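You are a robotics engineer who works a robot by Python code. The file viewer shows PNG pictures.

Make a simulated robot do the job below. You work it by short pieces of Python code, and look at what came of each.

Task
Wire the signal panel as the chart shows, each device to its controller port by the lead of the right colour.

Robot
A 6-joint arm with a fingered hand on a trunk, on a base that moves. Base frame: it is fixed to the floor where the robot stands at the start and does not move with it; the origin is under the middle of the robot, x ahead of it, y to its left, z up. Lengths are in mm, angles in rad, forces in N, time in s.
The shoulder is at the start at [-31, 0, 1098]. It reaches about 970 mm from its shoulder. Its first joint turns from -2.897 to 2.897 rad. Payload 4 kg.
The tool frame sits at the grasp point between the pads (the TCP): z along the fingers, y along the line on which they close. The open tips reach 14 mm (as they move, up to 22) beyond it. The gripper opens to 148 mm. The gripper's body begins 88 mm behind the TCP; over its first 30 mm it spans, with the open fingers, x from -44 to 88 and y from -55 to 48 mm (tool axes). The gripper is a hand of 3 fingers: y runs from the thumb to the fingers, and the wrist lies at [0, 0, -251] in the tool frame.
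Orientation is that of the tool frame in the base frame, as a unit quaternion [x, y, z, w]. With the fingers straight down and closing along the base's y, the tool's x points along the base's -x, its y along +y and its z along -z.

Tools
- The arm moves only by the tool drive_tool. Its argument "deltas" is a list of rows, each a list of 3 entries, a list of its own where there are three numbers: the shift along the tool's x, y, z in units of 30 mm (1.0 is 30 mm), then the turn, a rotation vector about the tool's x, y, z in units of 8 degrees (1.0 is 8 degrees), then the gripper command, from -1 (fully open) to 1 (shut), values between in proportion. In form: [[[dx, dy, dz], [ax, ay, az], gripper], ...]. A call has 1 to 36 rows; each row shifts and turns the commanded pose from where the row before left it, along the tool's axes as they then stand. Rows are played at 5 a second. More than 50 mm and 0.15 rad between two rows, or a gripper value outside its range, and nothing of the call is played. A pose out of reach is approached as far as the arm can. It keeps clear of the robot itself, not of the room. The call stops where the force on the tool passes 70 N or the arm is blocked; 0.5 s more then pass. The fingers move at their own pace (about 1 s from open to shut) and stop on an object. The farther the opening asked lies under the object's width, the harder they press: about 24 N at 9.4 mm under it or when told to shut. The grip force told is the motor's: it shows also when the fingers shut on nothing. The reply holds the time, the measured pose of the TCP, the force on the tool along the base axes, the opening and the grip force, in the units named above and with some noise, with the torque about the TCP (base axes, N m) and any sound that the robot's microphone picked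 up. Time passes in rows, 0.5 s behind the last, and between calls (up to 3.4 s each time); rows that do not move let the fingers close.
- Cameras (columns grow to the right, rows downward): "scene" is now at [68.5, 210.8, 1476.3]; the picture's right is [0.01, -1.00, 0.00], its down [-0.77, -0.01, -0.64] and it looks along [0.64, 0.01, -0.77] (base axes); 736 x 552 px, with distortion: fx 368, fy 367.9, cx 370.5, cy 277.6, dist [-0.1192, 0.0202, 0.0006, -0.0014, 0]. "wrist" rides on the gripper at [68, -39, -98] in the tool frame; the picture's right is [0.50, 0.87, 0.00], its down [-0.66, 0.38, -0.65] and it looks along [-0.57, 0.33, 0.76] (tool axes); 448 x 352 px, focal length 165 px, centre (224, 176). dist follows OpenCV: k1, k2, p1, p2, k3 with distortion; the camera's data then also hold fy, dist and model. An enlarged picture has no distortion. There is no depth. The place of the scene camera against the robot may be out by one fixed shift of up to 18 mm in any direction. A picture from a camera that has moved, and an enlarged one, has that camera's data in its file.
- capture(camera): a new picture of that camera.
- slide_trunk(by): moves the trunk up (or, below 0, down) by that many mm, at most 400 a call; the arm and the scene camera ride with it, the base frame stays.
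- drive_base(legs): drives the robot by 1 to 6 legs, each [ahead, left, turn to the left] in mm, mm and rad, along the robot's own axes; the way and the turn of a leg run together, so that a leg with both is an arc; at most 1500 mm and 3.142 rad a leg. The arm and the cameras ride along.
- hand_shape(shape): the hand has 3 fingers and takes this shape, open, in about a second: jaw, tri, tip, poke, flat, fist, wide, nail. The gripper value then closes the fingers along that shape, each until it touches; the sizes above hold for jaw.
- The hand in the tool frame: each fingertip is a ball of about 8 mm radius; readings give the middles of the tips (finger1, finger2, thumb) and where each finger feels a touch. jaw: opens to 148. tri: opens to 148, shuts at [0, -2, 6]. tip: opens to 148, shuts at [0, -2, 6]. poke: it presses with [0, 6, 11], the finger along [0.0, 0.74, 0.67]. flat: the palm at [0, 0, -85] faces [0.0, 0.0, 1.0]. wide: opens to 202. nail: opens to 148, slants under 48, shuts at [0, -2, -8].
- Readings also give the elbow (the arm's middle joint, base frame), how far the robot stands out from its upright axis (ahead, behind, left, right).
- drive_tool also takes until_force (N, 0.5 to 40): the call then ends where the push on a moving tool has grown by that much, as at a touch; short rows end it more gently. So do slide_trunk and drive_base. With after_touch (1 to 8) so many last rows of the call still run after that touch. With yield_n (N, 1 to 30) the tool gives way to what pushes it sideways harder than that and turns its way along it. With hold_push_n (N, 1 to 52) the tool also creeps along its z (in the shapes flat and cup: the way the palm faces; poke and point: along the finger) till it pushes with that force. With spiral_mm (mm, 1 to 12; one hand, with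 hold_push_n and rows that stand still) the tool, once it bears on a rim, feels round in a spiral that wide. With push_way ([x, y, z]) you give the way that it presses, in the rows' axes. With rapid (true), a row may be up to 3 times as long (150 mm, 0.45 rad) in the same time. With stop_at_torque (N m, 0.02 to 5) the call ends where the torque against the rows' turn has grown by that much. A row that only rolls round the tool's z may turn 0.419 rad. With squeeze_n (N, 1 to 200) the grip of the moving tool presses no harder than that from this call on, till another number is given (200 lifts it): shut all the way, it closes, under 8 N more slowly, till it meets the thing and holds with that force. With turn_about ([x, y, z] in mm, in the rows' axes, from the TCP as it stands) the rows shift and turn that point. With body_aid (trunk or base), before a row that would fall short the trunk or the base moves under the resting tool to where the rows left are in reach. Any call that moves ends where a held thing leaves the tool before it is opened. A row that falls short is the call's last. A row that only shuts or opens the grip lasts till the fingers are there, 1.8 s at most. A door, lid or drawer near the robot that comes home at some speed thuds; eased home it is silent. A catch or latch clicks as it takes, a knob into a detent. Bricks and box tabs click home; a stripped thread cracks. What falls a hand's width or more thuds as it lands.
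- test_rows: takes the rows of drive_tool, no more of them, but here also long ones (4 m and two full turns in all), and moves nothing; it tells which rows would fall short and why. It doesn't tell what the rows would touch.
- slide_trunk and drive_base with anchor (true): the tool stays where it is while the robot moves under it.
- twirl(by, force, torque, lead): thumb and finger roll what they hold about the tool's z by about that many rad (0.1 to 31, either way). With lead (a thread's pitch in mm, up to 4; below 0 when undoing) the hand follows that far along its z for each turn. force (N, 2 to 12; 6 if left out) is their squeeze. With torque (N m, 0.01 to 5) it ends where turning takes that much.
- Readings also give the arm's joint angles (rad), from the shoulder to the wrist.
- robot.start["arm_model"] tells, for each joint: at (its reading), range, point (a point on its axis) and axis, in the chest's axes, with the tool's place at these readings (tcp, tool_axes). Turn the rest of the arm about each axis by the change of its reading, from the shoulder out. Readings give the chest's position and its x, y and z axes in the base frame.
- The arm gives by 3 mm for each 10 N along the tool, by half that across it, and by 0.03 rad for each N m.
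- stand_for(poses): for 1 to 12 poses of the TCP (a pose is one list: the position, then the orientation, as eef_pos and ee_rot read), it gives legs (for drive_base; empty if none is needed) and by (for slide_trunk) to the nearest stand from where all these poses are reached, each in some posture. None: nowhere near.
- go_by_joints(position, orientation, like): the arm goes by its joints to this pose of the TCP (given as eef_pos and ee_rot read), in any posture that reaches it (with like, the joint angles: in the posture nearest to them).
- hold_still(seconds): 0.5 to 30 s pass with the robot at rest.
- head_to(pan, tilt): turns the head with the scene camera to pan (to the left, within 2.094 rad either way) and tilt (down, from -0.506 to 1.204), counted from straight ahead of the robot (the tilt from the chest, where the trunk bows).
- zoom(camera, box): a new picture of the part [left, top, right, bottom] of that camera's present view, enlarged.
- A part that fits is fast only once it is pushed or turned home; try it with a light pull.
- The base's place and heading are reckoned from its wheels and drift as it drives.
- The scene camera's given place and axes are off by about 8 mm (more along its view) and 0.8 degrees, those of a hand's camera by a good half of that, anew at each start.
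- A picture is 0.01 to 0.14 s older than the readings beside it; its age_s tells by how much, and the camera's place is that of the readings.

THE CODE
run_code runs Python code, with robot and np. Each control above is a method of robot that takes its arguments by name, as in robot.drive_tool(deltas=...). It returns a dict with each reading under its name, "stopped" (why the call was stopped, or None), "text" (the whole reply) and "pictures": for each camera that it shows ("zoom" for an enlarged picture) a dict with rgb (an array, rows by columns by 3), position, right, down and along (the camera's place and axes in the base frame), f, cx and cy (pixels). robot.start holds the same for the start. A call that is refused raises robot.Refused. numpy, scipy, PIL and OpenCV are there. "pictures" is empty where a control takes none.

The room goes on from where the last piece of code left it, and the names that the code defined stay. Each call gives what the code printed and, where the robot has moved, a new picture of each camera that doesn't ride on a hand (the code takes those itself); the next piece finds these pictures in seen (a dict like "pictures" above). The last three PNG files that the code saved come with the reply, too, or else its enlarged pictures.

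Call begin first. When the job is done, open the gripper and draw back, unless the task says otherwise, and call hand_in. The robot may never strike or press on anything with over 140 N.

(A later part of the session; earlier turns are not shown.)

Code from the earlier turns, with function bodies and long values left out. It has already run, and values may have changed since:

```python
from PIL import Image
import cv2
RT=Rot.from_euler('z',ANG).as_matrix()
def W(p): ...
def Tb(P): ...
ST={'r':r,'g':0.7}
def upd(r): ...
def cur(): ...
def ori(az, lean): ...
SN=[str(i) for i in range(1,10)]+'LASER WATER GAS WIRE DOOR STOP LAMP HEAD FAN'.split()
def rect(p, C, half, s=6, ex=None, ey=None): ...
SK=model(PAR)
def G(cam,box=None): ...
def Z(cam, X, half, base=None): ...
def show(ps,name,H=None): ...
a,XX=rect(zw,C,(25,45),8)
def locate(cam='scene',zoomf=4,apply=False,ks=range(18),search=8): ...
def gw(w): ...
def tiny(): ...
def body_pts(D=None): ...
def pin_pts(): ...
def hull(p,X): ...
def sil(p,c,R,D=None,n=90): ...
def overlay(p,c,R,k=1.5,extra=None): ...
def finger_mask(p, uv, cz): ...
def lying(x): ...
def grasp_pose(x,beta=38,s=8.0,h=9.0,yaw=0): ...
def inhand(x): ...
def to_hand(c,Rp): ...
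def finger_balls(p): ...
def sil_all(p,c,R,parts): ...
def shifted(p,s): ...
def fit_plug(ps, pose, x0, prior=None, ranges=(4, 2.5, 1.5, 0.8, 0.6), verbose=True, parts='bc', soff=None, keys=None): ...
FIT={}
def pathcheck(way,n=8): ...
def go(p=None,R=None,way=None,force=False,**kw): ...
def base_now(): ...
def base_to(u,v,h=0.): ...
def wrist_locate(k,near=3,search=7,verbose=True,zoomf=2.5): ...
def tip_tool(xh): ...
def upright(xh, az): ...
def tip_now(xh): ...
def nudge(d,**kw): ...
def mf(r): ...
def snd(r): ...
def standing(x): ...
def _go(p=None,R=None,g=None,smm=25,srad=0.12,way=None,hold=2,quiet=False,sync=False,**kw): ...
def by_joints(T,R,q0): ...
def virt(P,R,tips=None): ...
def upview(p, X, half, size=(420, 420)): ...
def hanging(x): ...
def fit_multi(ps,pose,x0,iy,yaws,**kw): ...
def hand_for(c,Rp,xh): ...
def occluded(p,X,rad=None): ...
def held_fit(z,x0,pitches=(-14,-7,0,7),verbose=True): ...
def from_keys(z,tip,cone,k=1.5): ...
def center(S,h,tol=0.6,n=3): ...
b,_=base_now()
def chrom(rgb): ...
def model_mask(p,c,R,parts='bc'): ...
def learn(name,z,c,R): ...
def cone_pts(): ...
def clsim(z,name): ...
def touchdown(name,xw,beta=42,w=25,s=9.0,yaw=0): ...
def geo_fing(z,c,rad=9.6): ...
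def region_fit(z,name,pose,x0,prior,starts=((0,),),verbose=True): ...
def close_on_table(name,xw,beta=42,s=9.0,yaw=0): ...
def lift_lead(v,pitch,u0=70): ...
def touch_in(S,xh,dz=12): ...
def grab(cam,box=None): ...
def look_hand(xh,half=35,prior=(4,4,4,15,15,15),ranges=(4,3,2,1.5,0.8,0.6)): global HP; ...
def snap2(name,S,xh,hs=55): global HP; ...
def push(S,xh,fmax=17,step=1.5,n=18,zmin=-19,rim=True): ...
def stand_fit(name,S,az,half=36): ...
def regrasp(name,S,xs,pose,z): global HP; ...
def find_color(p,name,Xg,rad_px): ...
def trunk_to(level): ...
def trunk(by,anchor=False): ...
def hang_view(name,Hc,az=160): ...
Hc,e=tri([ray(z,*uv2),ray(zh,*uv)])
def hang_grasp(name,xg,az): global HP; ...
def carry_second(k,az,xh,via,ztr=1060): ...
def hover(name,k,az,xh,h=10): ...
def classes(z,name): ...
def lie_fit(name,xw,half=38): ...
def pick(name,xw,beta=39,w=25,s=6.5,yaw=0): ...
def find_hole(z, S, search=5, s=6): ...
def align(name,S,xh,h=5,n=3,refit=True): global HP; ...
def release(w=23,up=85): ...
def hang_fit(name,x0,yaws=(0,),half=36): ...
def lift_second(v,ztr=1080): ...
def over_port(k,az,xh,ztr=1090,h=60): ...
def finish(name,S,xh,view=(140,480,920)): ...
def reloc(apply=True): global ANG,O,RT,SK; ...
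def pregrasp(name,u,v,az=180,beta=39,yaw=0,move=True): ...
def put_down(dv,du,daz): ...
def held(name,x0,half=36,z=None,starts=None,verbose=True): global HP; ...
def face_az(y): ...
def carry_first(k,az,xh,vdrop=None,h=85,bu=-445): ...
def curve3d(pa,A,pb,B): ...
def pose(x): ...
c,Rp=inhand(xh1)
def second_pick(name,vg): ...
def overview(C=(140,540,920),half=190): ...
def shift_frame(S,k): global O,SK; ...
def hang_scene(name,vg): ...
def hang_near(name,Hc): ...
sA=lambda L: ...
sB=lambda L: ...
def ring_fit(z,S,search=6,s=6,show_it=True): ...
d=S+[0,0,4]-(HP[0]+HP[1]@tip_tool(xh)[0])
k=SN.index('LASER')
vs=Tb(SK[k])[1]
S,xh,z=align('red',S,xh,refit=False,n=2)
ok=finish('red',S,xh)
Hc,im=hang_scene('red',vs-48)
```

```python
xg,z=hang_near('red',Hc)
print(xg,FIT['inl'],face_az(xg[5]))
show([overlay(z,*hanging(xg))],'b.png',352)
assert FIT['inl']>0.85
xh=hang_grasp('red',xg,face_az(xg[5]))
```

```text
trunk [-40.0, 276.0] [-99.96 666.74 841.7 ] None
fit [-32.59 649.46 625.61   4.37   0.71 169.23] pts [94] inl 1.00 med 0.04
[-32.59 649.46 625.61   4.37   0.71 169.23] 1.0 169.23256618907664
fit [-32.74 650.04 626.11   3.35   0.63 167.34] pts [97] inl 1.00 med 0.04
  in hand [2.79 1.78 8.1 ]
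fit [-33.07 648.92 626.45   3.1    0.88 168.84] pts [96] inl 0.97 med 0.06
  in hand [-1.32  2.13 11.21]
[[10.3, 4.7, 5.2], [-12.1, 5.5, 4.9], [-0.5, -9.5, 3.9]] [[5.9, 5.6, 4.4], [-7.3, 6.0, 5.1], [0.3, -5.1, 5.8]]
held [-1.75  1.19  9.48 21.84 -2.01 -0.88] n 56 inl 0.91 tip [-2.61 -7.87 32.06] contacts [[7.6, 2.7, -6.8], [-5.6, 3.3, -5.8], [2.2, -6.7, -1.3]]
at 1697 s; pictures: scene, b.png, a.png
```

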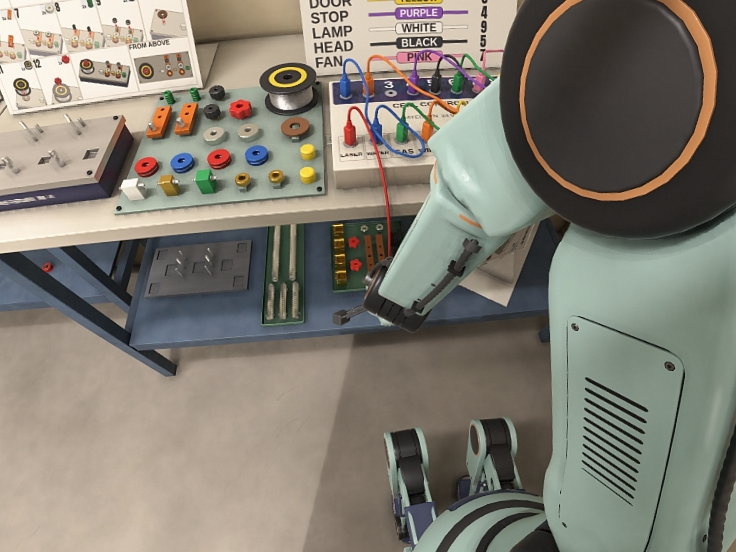

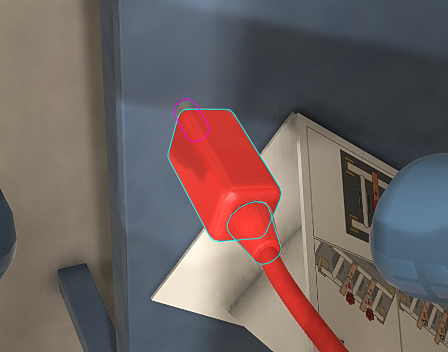

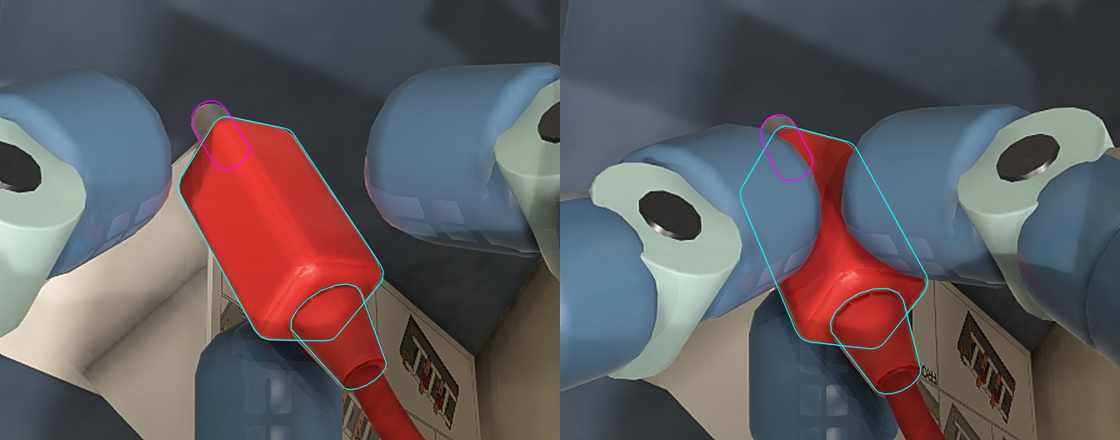

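```python
lift_second(645)
go(W([-40,640,1130]),ori(150,22),smm=12,quiet=True)
base_to(-305,490)
go(W([110,620,1150]),ori(125,15),smm=12,quiet=True,hold=2)
reloc()
print(mf(ST['r']),ST['r']['fingertips'],ST['r'].get('touch'))
xh,z=held('red',xh)
show([Z('scene',W([120,620,960]),170),overlay(z,*inhand(xh))],'a.png',500)
```

```text
trunk [-240.0, 76.0] [ -91.66  645.64 1077.9 ] None
base (array([-303.05,  491.4 ]), np.float64(0.007894173435484264)) None
reloc [-1.06  1.02] 5.8 mrad 91 113
[ 0.32  0.26 -0.08] [[10.8, 4.2, 4.2], [-11.1, 7.4, 4.5], [0.0, -7.9, 4.0]] [[6.5, 5.3, 5.7], [-6.8, 7.3, 4.4], [0.8, -2.9, 6.0]]
held [  0.16   2.28   8.65  20.04  -1.12 -12.54] n 55 inl 0.82 tip [-0.32 -6.07 31.52] contacts [[6.5, 2.3, -4.1], [-6.9, 3.7, -5.8], [0.8, -5.3, -0.9]]
at 1712 s; pictures: scene, a.png
```

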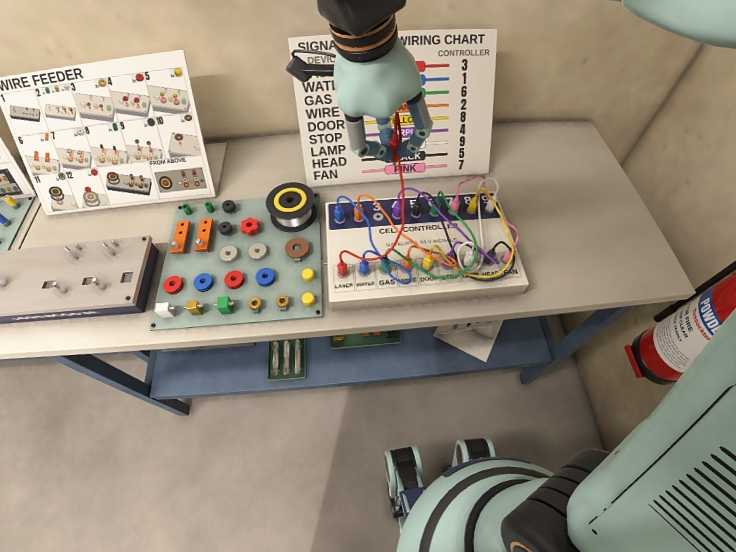

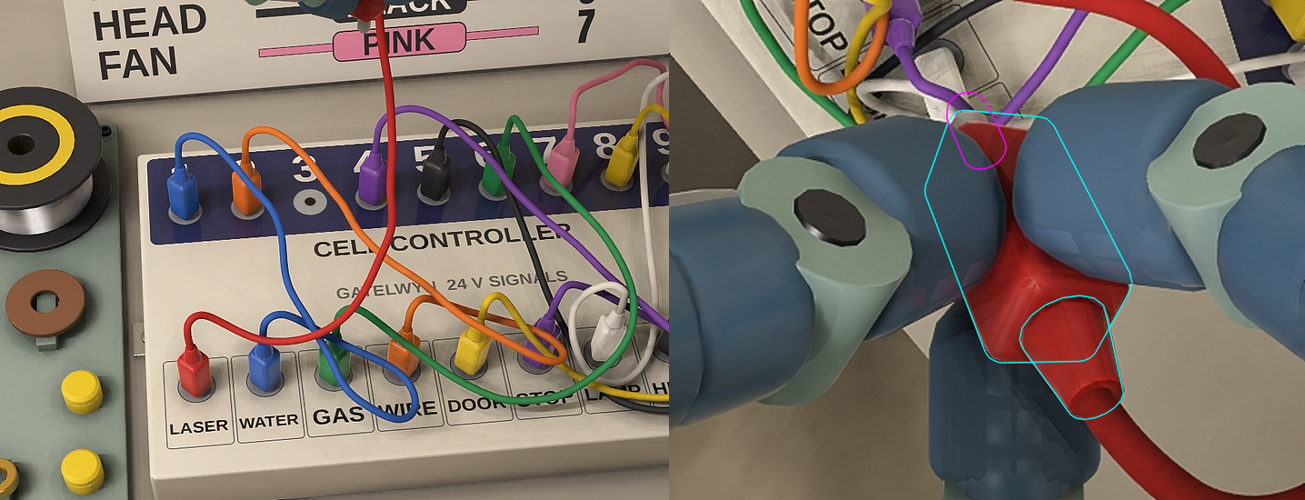

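```python
upd(robot.hold_still(seconds=0.6))
print(ST['r']['fingertips'],ST['r'].get('touch'))
HP=cur();z=Z('wrist',inhand(xh)[0],28)
zs=Z('scene',inhand(xh)[0],45)
x2,_=held('red',[0,2,9.5,20,0,0],z=z)
show([z,overlay(z,*inhand(x2)),zs],'a.png',420)
```

```text
[[10.8, 4.2, 4.2], [-11.1, 7.4, 4.5], [0.0, -7.9, 4.0]] [[5.9, 5.2, 4.7], [-7.1, 6.8, 4.3], [1.5, -3.4, 6.3]]
held [  0.17   2.47   8.69  19.13  -1.16 -12.68] n 55 inl 0.87 tip [-0.32 -5.51 31.69] contacts [[5.8, 1.7, -4.9], [-7.2, 3.1, -5.6], [1.5, -5.9, -0.5]]
at 1712 s; pictures: scene, a.png
```

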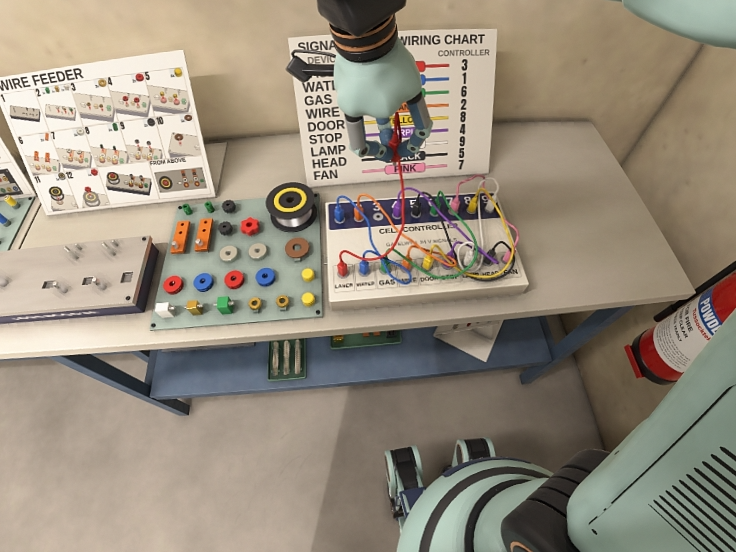

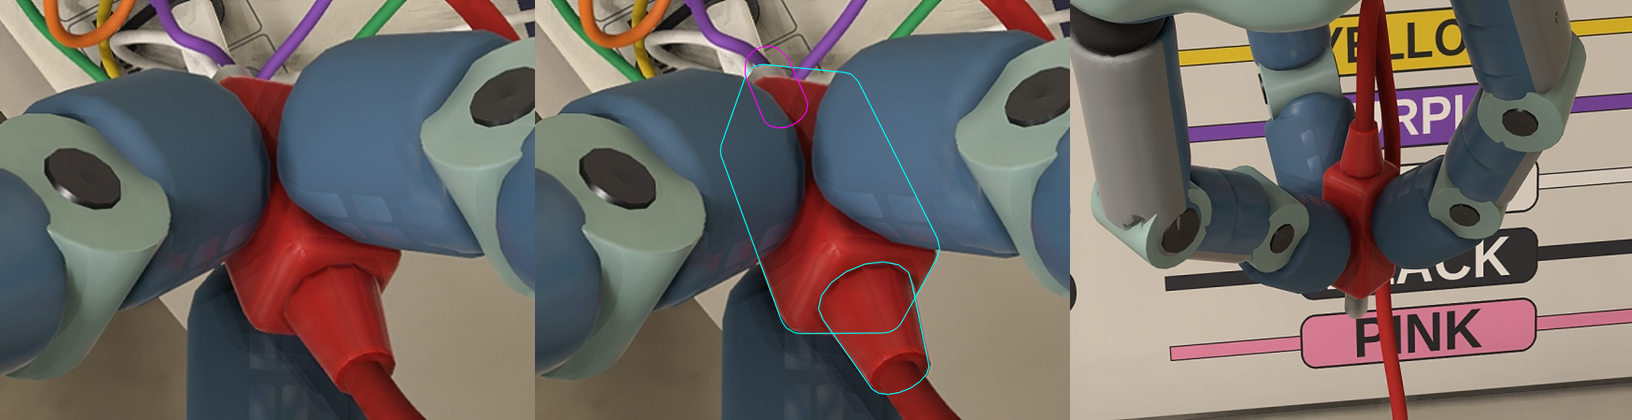

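```python
def held2(name,x0,z=None,half=30):
    global HP
    HP=cur()
    if z is None: z=Z('wrist',inhand(x0)[0],half)
    HP=(z['tcp'],z['Rt']);ft=np.array(ST['r']['fingertips']);xc=(ft[0,0]+ft[1,0])/2+0.2;out=[]
    pl,fg=classes(z,name);k2=(z['f']/140)**2
    for dy,dz,da in [(0,0,0),(1,0,-4),(1.5,1,-6),(2,0,-8),(1,2,-3),(0,1,-3),(2,2,-6)]:
        for yw in (x0[5],x0[5]-6):
            x=np.array([xc,x0[1]+dy,x0[2]+dz,x0[3]+da,0,yw])
            x=fit_plug([z],inhand,x,prior=(0.7,2,2,5,3,6),ranges=(1.2,0.8,0.6),parts='bcp',verbose=False)
            m=model_mask(z,*inhand(x))>127;gf=geo_fing(z,inhand(x)[0])
            sc=FIT['inl']*FIT['n']-0.5*(1-FIT['inl'])*FIT['n']+0.25*((pl&m).sum()-(m&~pl&~gf).sum())/k2
            out.append((sc,x,FIT['n'],FIT['inl']))
    out.sort(key=lambda a:-a[0])
    for o in out[:3]: print('%.1f'%o[0],o[1],o[2],'%.2f'%o[3],tip_tool(o[1])[0])
    return out[0][1],z
x3,z=held2('red',x2,z=z)
show([overlay(z,*inhand(x3)),overlay(zs,*inhand(x3))],'a.png',500)
```

```text
115.1 [ -0.41   3.07   8.67  15.16  -5.13 -12.6 ] 49 0.92 [-2.59 -3.27 32.08]
112.7 [ -0.33   3.08   8.5   14.65  -5.39 -12.31] 48 0.90 [-2.62 -3.05 31.96]
111.8 [  0.55   2.36   8.26  18.15  -1.53 -13.93] 52 0.88 [-0.11 -5.22 31.39]
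at 1712 s; pictures: a.png
```

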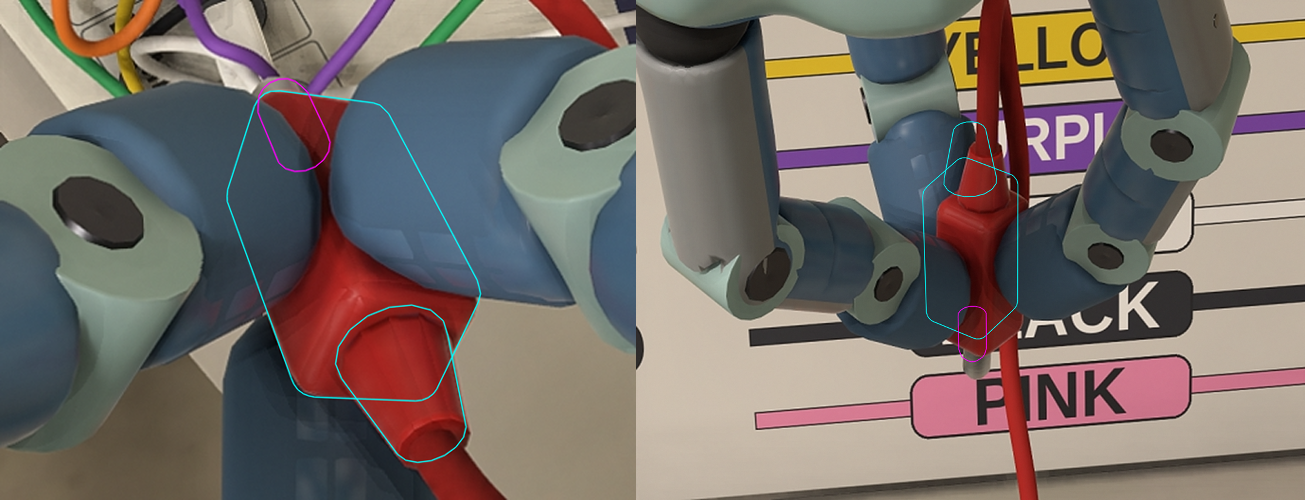

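```python
k=SN.index('3')
go(hold=3,squeeze_n=18,quiet=True)
ims=[]
for P,az in [((140,620,1130),100),((170,620,1100),75)]:
    go(W(P),ori(az,16),smm=8,srad=0.06,quiet=True,hold=3)
    print(az,ST['r']['fingertips'],ST['r'].get('touch'))
    x3,z=held2('red',x3);ims.append(overlay(z,*inhand(x3)))
zs=Z('scene',inhand(x3)[0],45)
show(ims+[zs],'a.png',420)
```

```text
100 [[9.6, 3.6, 5.1], [-12.1, 7.3, 4.4], [0.0, -7.9, 4.0]] [[6.5, 5.4, 4.9], [-7.8, 6.9, 4.9], [1.3, -2.1, 5.0]]
111.3 [ -0.71   2.9    9.03  15.39  -4.08 -11.72] 49 0.86 [-2.44 -3.55 32.45]
104.6 [ -0.43   3.21   9.3   14.69  -2.22 -14.48] 48 0.79 [-1.38 -2.96 32.84]
101.0 [ -0.61   3.45   9.64  15.05  -2.16 -16.22] 44 0.77 [-1.53 -2.87 33.14]
75 [[9.6, 3.6, 5.1], [-12.1, 7.3, 4.4], [0.0, -7.9, 4.0]] [[6.9, 4.0, 5.6], [-9.0, 7.4, 5.2], [1.1, -1.9, 6.1]]
110.7 [-1.15  2.93  9.4  16.43 -3.96 -8.31] 49 0.96 [-2.83 -3.94 32.7 ]
102.7 [-0.69  2.99  9.06 14.92 -3.6  -9.58] 50 0.84 [-2.22 -3.27 32.54]
102.0 [ -0.51   2.93   8.83  14.44  -3.69 -10.01] 48 0.85 [-2.08 -3.13 32.37]
at 1719 s; pictures: scene, a.png
```

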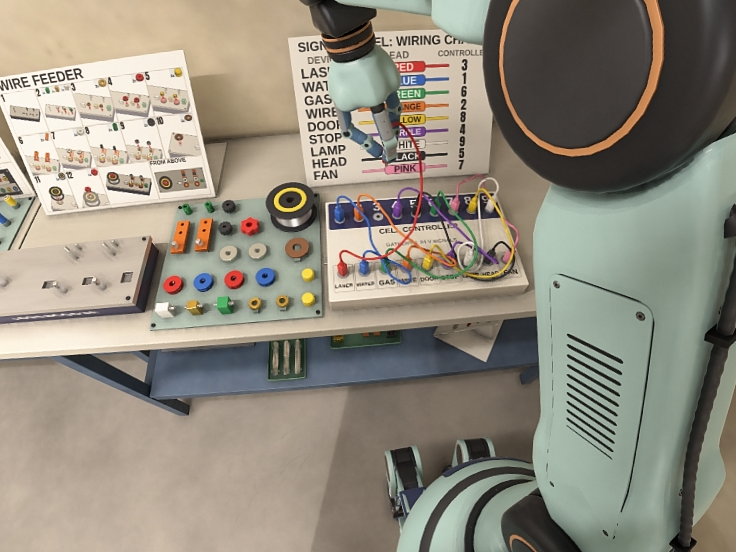

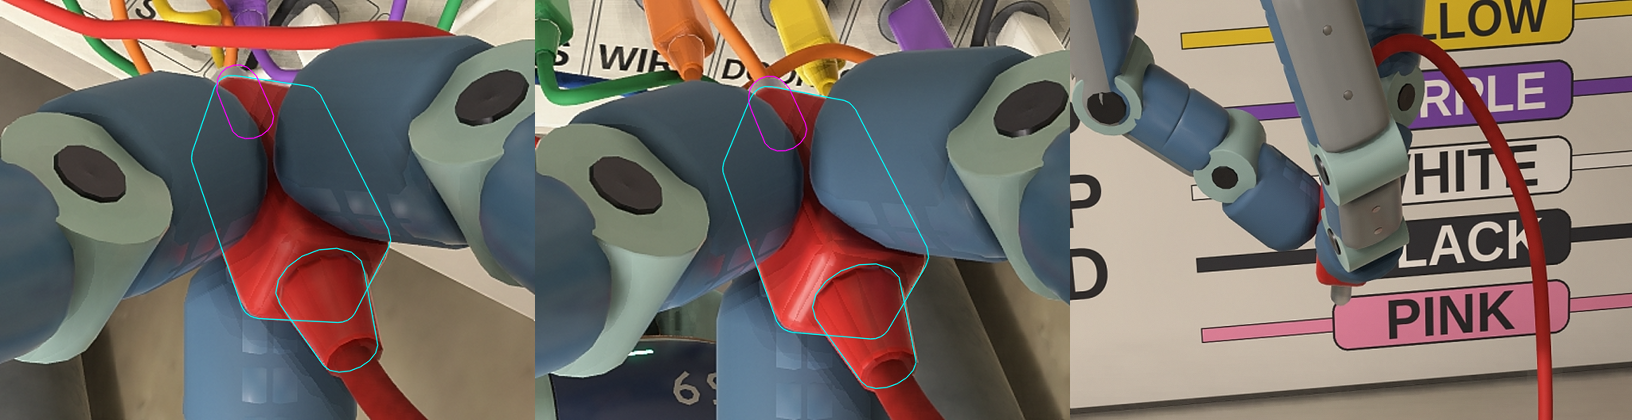

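```python
xh=x3
over_port(k,47,xh,ztr=1070,h=100)
xh,z=held2('red',xh)
show([Z('scene',W([170,620,960]),110),Z('wrist',SK[k],80),overlay(z,*inhand(xh))],'a.png',420)
```

```text
T=[ 209.5  627.6 1035.8] F=[ 0.2  0.  -0. ] w=11.1 q=[-0.34, 0.56, 0.0, 1.17, -0.24, 1.49, 2.72] err=2.0mm 0.2deg  [] []
111.8 [-1.06  2.81  9.27 16.14 -4.3  -9.11] 49 0.98 [-2.88 -3.94 32.6 ]
111.0 [-1.08  2.84  9.31 16.12 -4.09 -9.34] 51 0.94 [-2.82 -3.91 32.64]
110.6 [-1.07  2.86  9.29 15.88 -4.25 -9.22] 49 0.96 [-2.88 -3.78 32.64]
at 1723 s; pictures: scene, a.png
```

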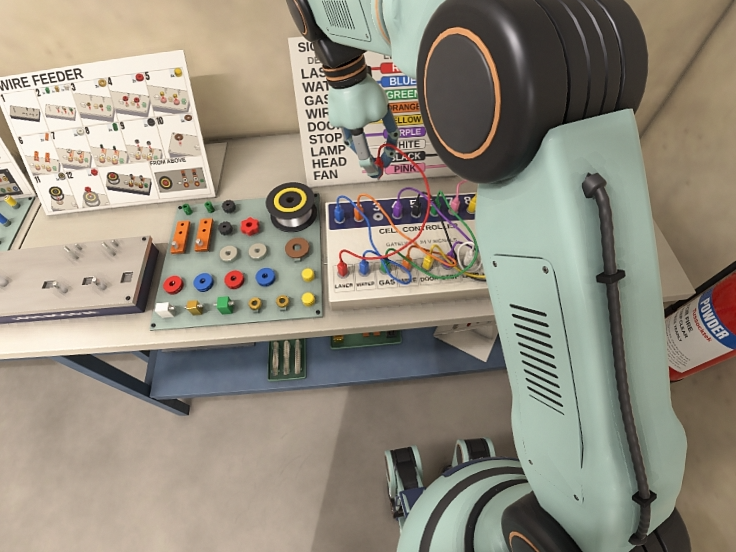

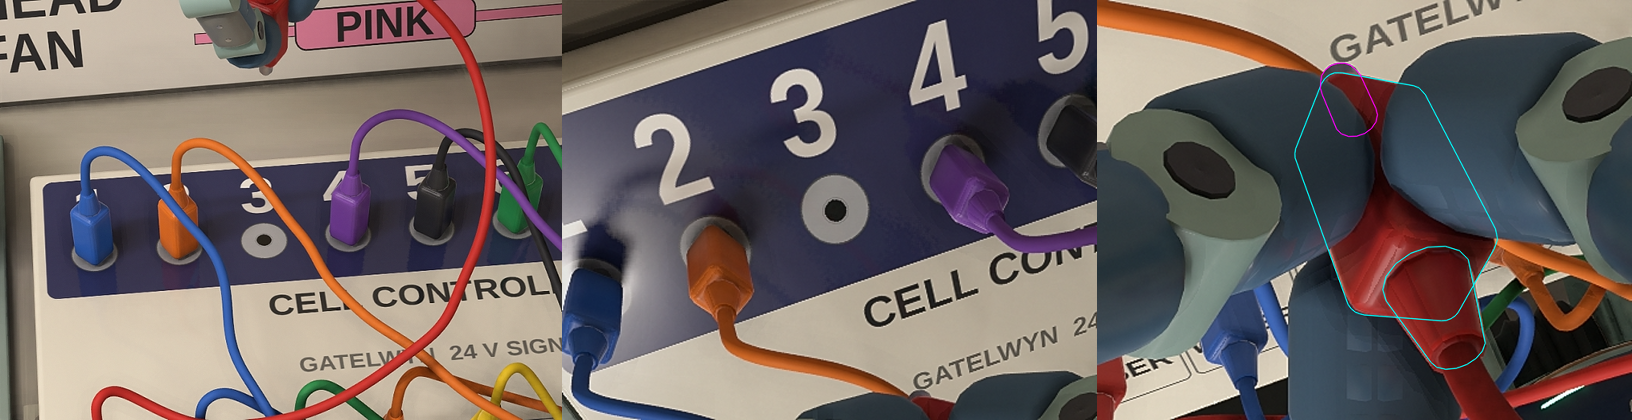

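```python
S=wrist_locate(k)
Ri=upright(xh,47)
r=go(S+RT@np.array([6,0,45])-Ri@tip_tool(xh)[0],Ri,smm=7,srad=0.05,hold=0,quiet=True,until_force=4);print(r['stopped'])
r=go(S+RT@np.array([1,0,13])-Ri@tip_tool(xh)[0],Ri,smm=5,srad=0.05,hold=0,quiet=True,until_force=4);print(r['stopped'],r['wrist_force'],r.get('touch'))
upd(robot.hold_still(seconds=0.6))
S2=wrist_locate(k);S=S if S2 is None else S2
xh,z=held2('red',xh)
S,xh,z=align('red',S,xh,refit=False)
snap2('red',S,xh,60)
```

```text
sockets ['3'] shift [-0.79 -1.74  0.  ] yaw 0.0 mrad rms 0.03
None
None [0.0, -0.2, 1.2] [[5.6, 2.2, 4.8], [-6.5, 6.0, 5.0], [0.9, -3.5, 4.2]]
sockets ['3'] shift [ 2.66 -0.98  0.  ] yaw 0.0 mrad rms 0.00
98.4 [ -0.56   2.64   8.66  16.14  -4.74 -10.42] 49 0.94 [-2.58 -4.11 31.97]
94.3 [ -0.44   2.76   8.58  15.1   -4.69 -11.36] 49 0.88 [-2.43 -3.56 32.01]
93.5 [ -0.4    2.84   8.61  14.6   -4.61 -11.7 ] 48 0.88 [-2.36 -3.28 32.09]
  corr [-0.13  1.65 -7.16] score 0.97
  corr [ 0.78 -0.35 -0.2 ] score 0.94
  corr [-0.59 -0.22 -1.  ] score 0.89
at 1731 s; pictures: scene, a.png
```

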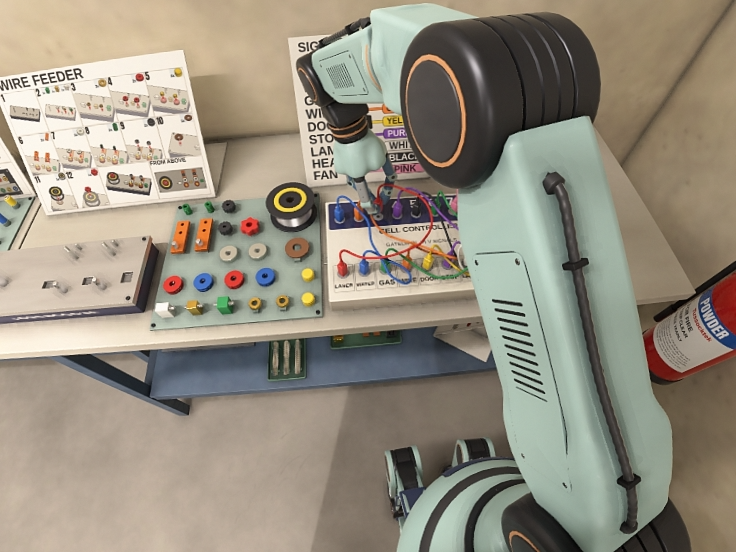

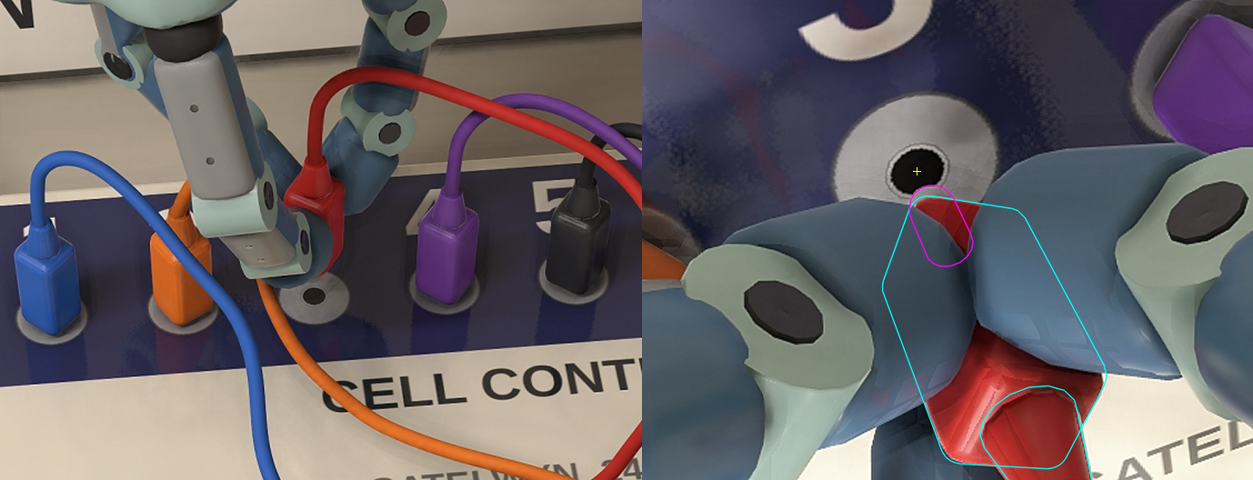

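```python
touch_in(S,xh)
print(ST['r'].get('touch'))
snap2('red',S,xh,45)
```

```text
touch at [-0.88  2.15 -2.29] [-0.5, 0.3, -0.1] True
[[5.9, 3.7, 5.5], [-7.5, 6.2, 5.1], [1.1, -3.4, 5.3]]
at 1734 s; pictures: scene, a.png
```

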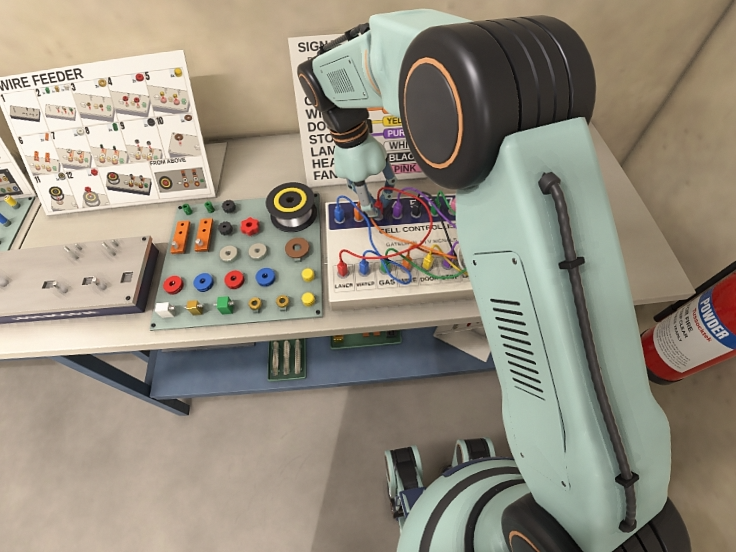

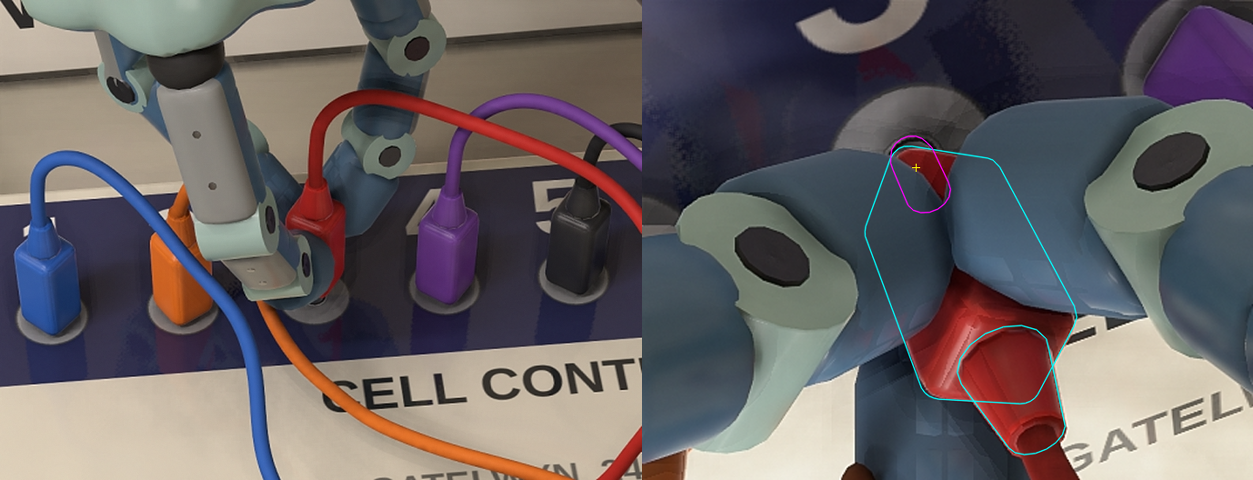

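```python
ok=push(S,xh,fmax=14.5,rim=True)
if ok:
    r=release()
    show([Z('wrist',S+[0,0,15],70),Z('scene',S+[0,0,25],80)],'a.png',440)
else: snap2('red',S,xh,45)
```

```text
T=[209.2 627.3 924.6] F=[-0.3  0.7  9.6] w=12.6 q=[-0.34, 0.67, 0.0, 1.31, -0.26, 1.24, 2.78] err=4.9mm 0.2deg  ['heard: snap'] []
-2.5:2 -2.7:5 -4.4:6 -4.5:8 -6.2:10 -7.6:11 -8.6:10 -9.7:10* -11.5:10 -11.7:11 -13.0:14 | tip [ -2.4   3.3 -13. ] F [-0.7  0.9 14. ] [[11.7, -0.2, 4.3], [-9.9, 9.7, 4.2], [0.7, -5.9, 2.0]] SNAP
opened [ 0.1 -0.1  1. ] 23.4 None
at 1754 s; pictures: scene, a.png
```

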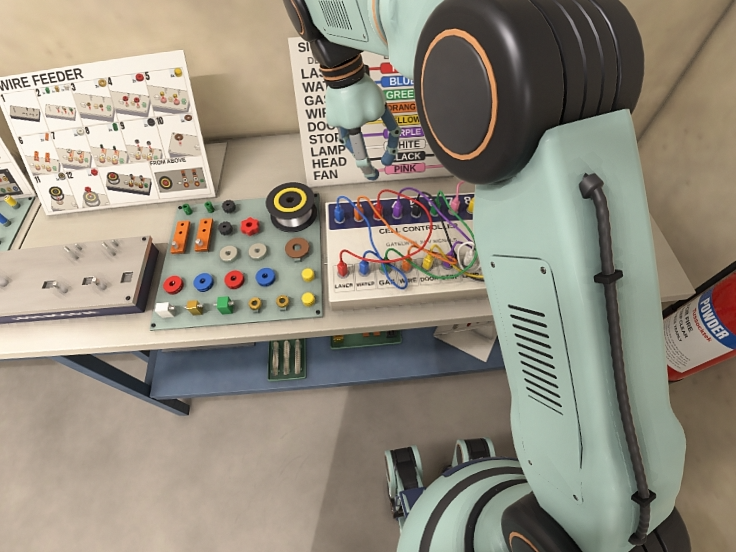

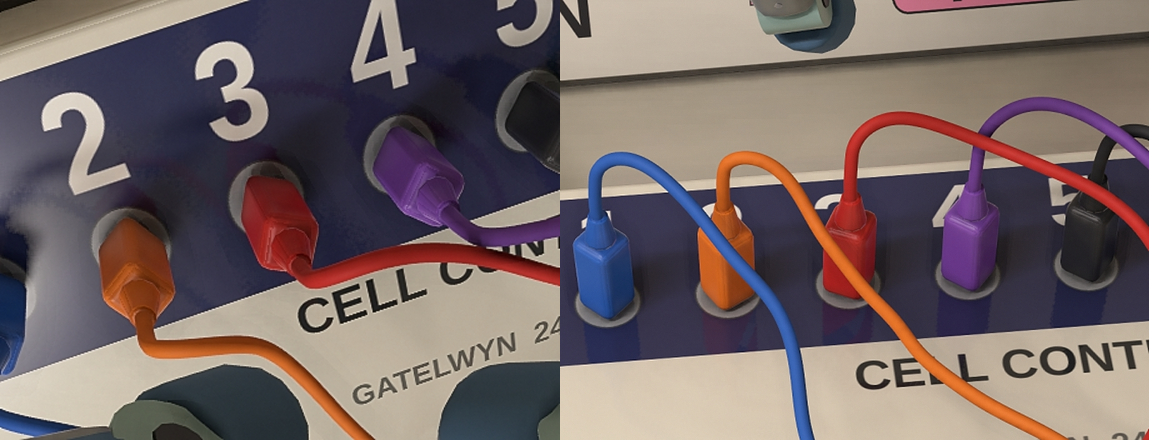

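```python
overview();reloc()
z1=Z('scene',W([400,540,1030]),190)
z2=Z('scene',W([140,545,925]),195)
show([z1,z2],'a.png',600)
```

```text
reloc [ 0.06 -0.  ] 0.1 mrad 76 98
at 1761 s; pictures: scene, a.png
```

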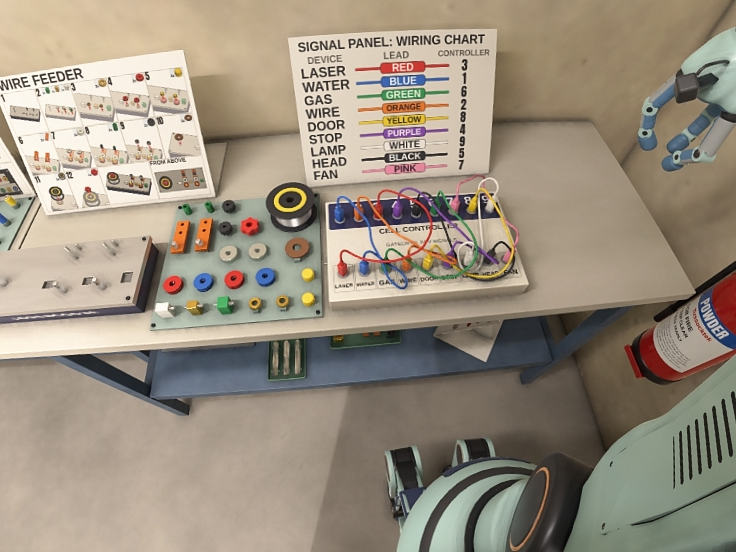

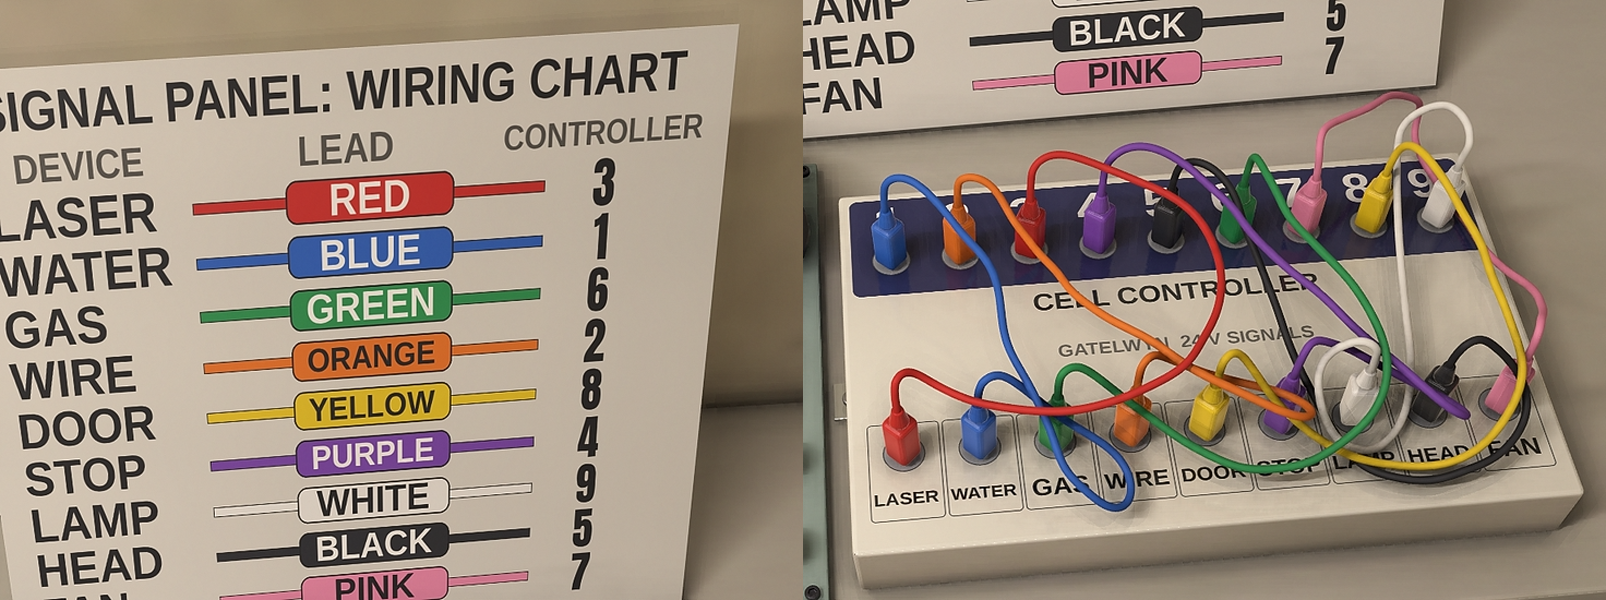

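```python
go(W([40,270,1180]),quiet=True,g=gw(20))
base_to(-470,400);reloc()
R_=ori(150,48)
go(W([-90,480,1100]),R_,smm=15,quiet=True)
trunk(-120)
go(W([-85,470,912]),R_,smm=10,quiet=True,hold=4)
p=G('wrist');print(Tb(p['position']))
show([p,Z('wrist',W([82,440,920]),70)],'a.png',520)
```

```text
base (array([-472.49,  402.23]), np.float64(0.002008716764410945)) None
reloc [-4.09 -0.08] 2.2 mrad 63 83
trunk [-120.0, 197.0] [-87.78 480.   979.8 ] None
[-133.52  568.72  946.9 ]
at 1773 s; pictures: scene, a.png
```

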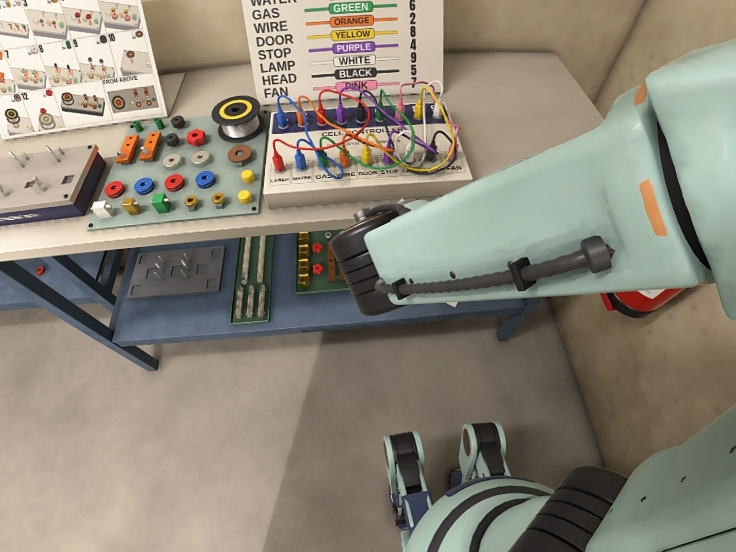

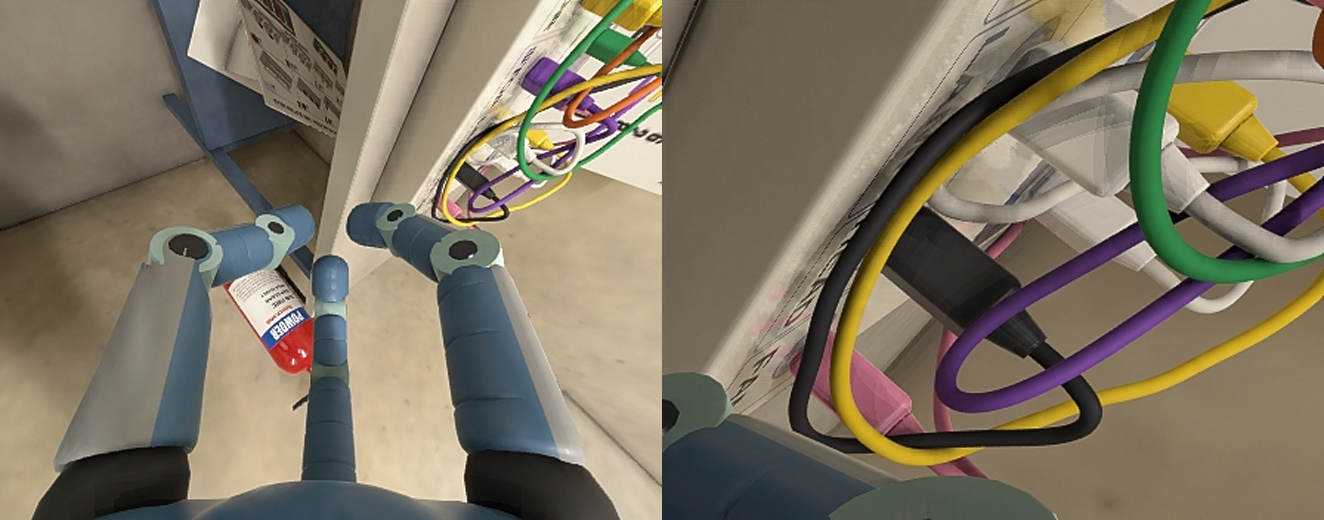

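```python
def side(cam,v0,u,hw=100,s=6.5):
    C=W([u,v0,925]);z=Z(cam,C,hw*1.15)
    im,XX=rect(z,C,(hw,36),s,ex=-RT[:,1],ey=np.array([0,0,-1.]))
    return im,z
go(W([-85,430,935]),ori(170,55),smm=10,quiet=True,hold=5)
print(Tb(G('wrist')['position']))
a,_=side('wrist',465,82)
b,_=side('scene',465,82);c,_=side('scene',630,82);d,_=side('scene',465,205);e,_=side('scene',630,205)
Image.fromarray(np.vstack([a,b,c])).save('a.png');Image.fromarray(np.vstack([d,e])).save('b.png')
```

```text
Traceback (most recent call last):
  File "code175", line 5, in <module>
    go(W([-85,430,935]),ori(170,55),smm=10,quiet=True,hold=5)
    ~~^^^^^^^^^^^^^^^^^^^^^^^^^^^^^^^^^^^^^^^^^^^^^^^^^^^^^^^
  File "code33", line 19, in go
    if mg<0.03 and not force: raise RuntimeError(f'path check failed, margin {mg:.2f} q={x}')
                              ^^^^^^^^^^^^^^^^^^^^^^^^^^^^^^^^^^^^^^^^^^^^^^^^^^^^^^^^^^^^^^^
RuntimeError: path check failed, margin -0.08 q=[-0.32 -0.28  2.65 -2.2   0.55  2.53]
at 1773 s; pictures: none, as the robot has not moved
```

```python
reloc()
b,_=side('scene',465,82);c,_=side('scene',630,82);d,_=side('scene',465,205);e,_=side('scene',630,205)
for im in (b,c,d,e):
    for y in (156,):
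        pass
Image.fromarray(np.vstack([c,b])).save('a.png');Image.fromarray(np.vstack([e,d])).save('b.png')
```

```text
reloc [-1.85 -0.61] -0.7 mrad 54 77
at 1773 s; pictures: a.png, b.png
```

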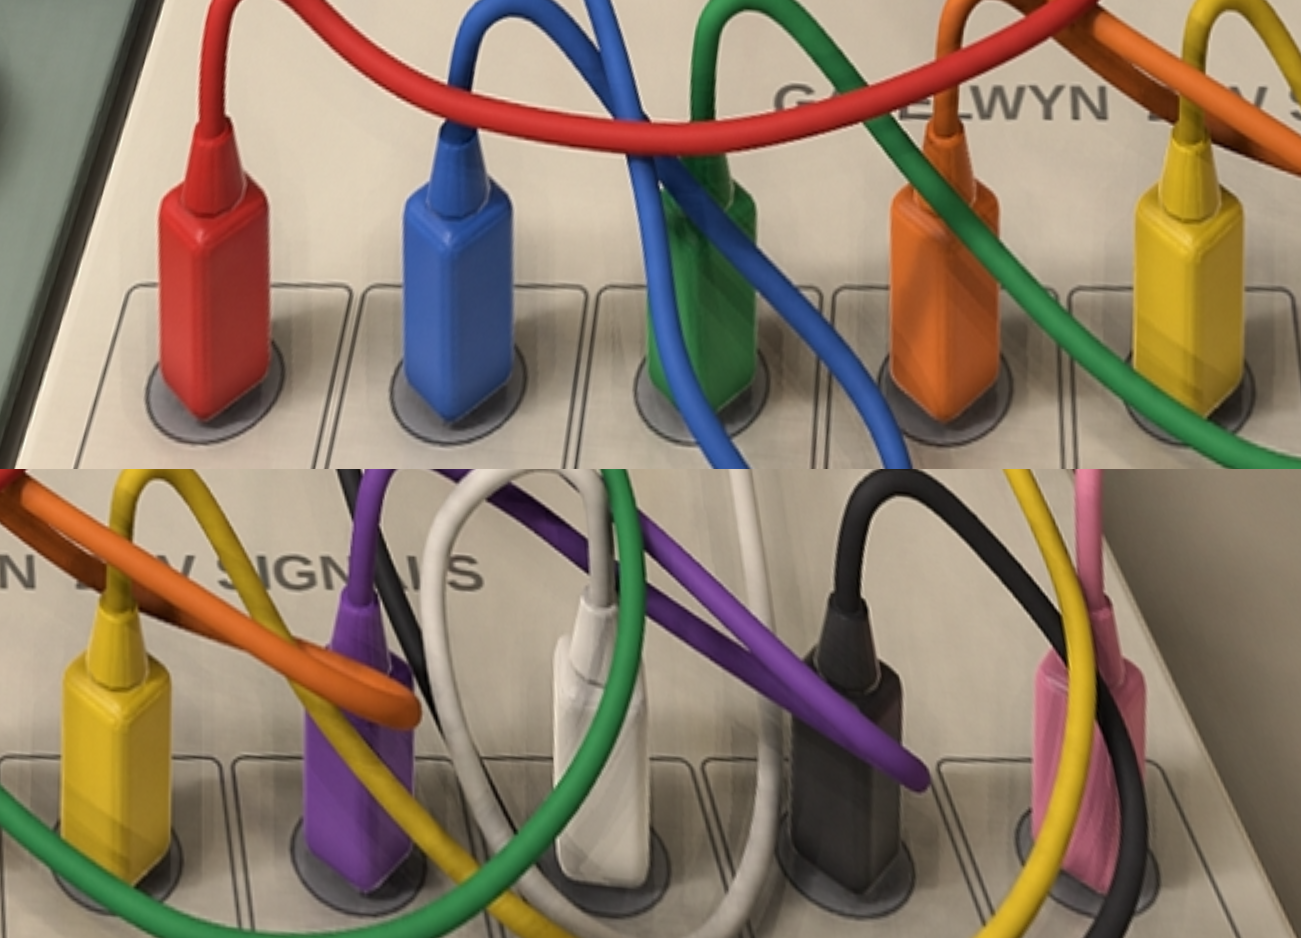

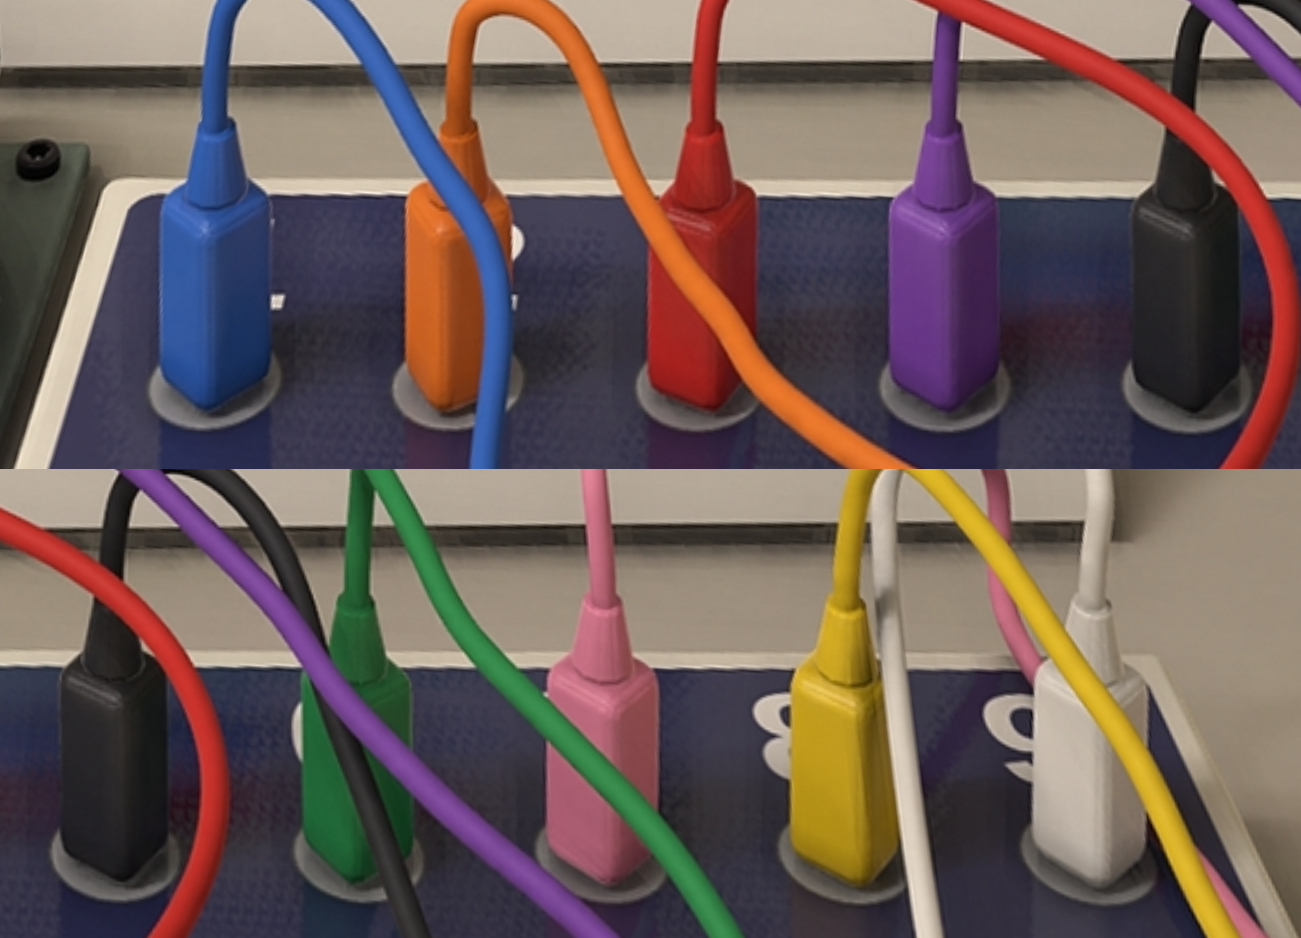

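```python
ims=[]
for nm in ('DOOR','STOP','LAMP','HEAD','FAN'):
    C=SK[SN.index(nm)]+[0,0,20];z=Z('scene',C,42)
    im,_=rect(z,C,(11,31),13,ex=-RT[:,1],ey=np.array([0,0,-1.]));im=im.copy()
    for y in range(0,im.shape[0],26): cv2.line(im,(0,y),(14,y),(0,255,255),1)
    ims.append(im)
im=np.hstack(ims);print(im.shape)
Image.fromarray(im).save('a.png')
```

```text
(807, 1435, 3)
at 1773 s; pictures: a.png
```

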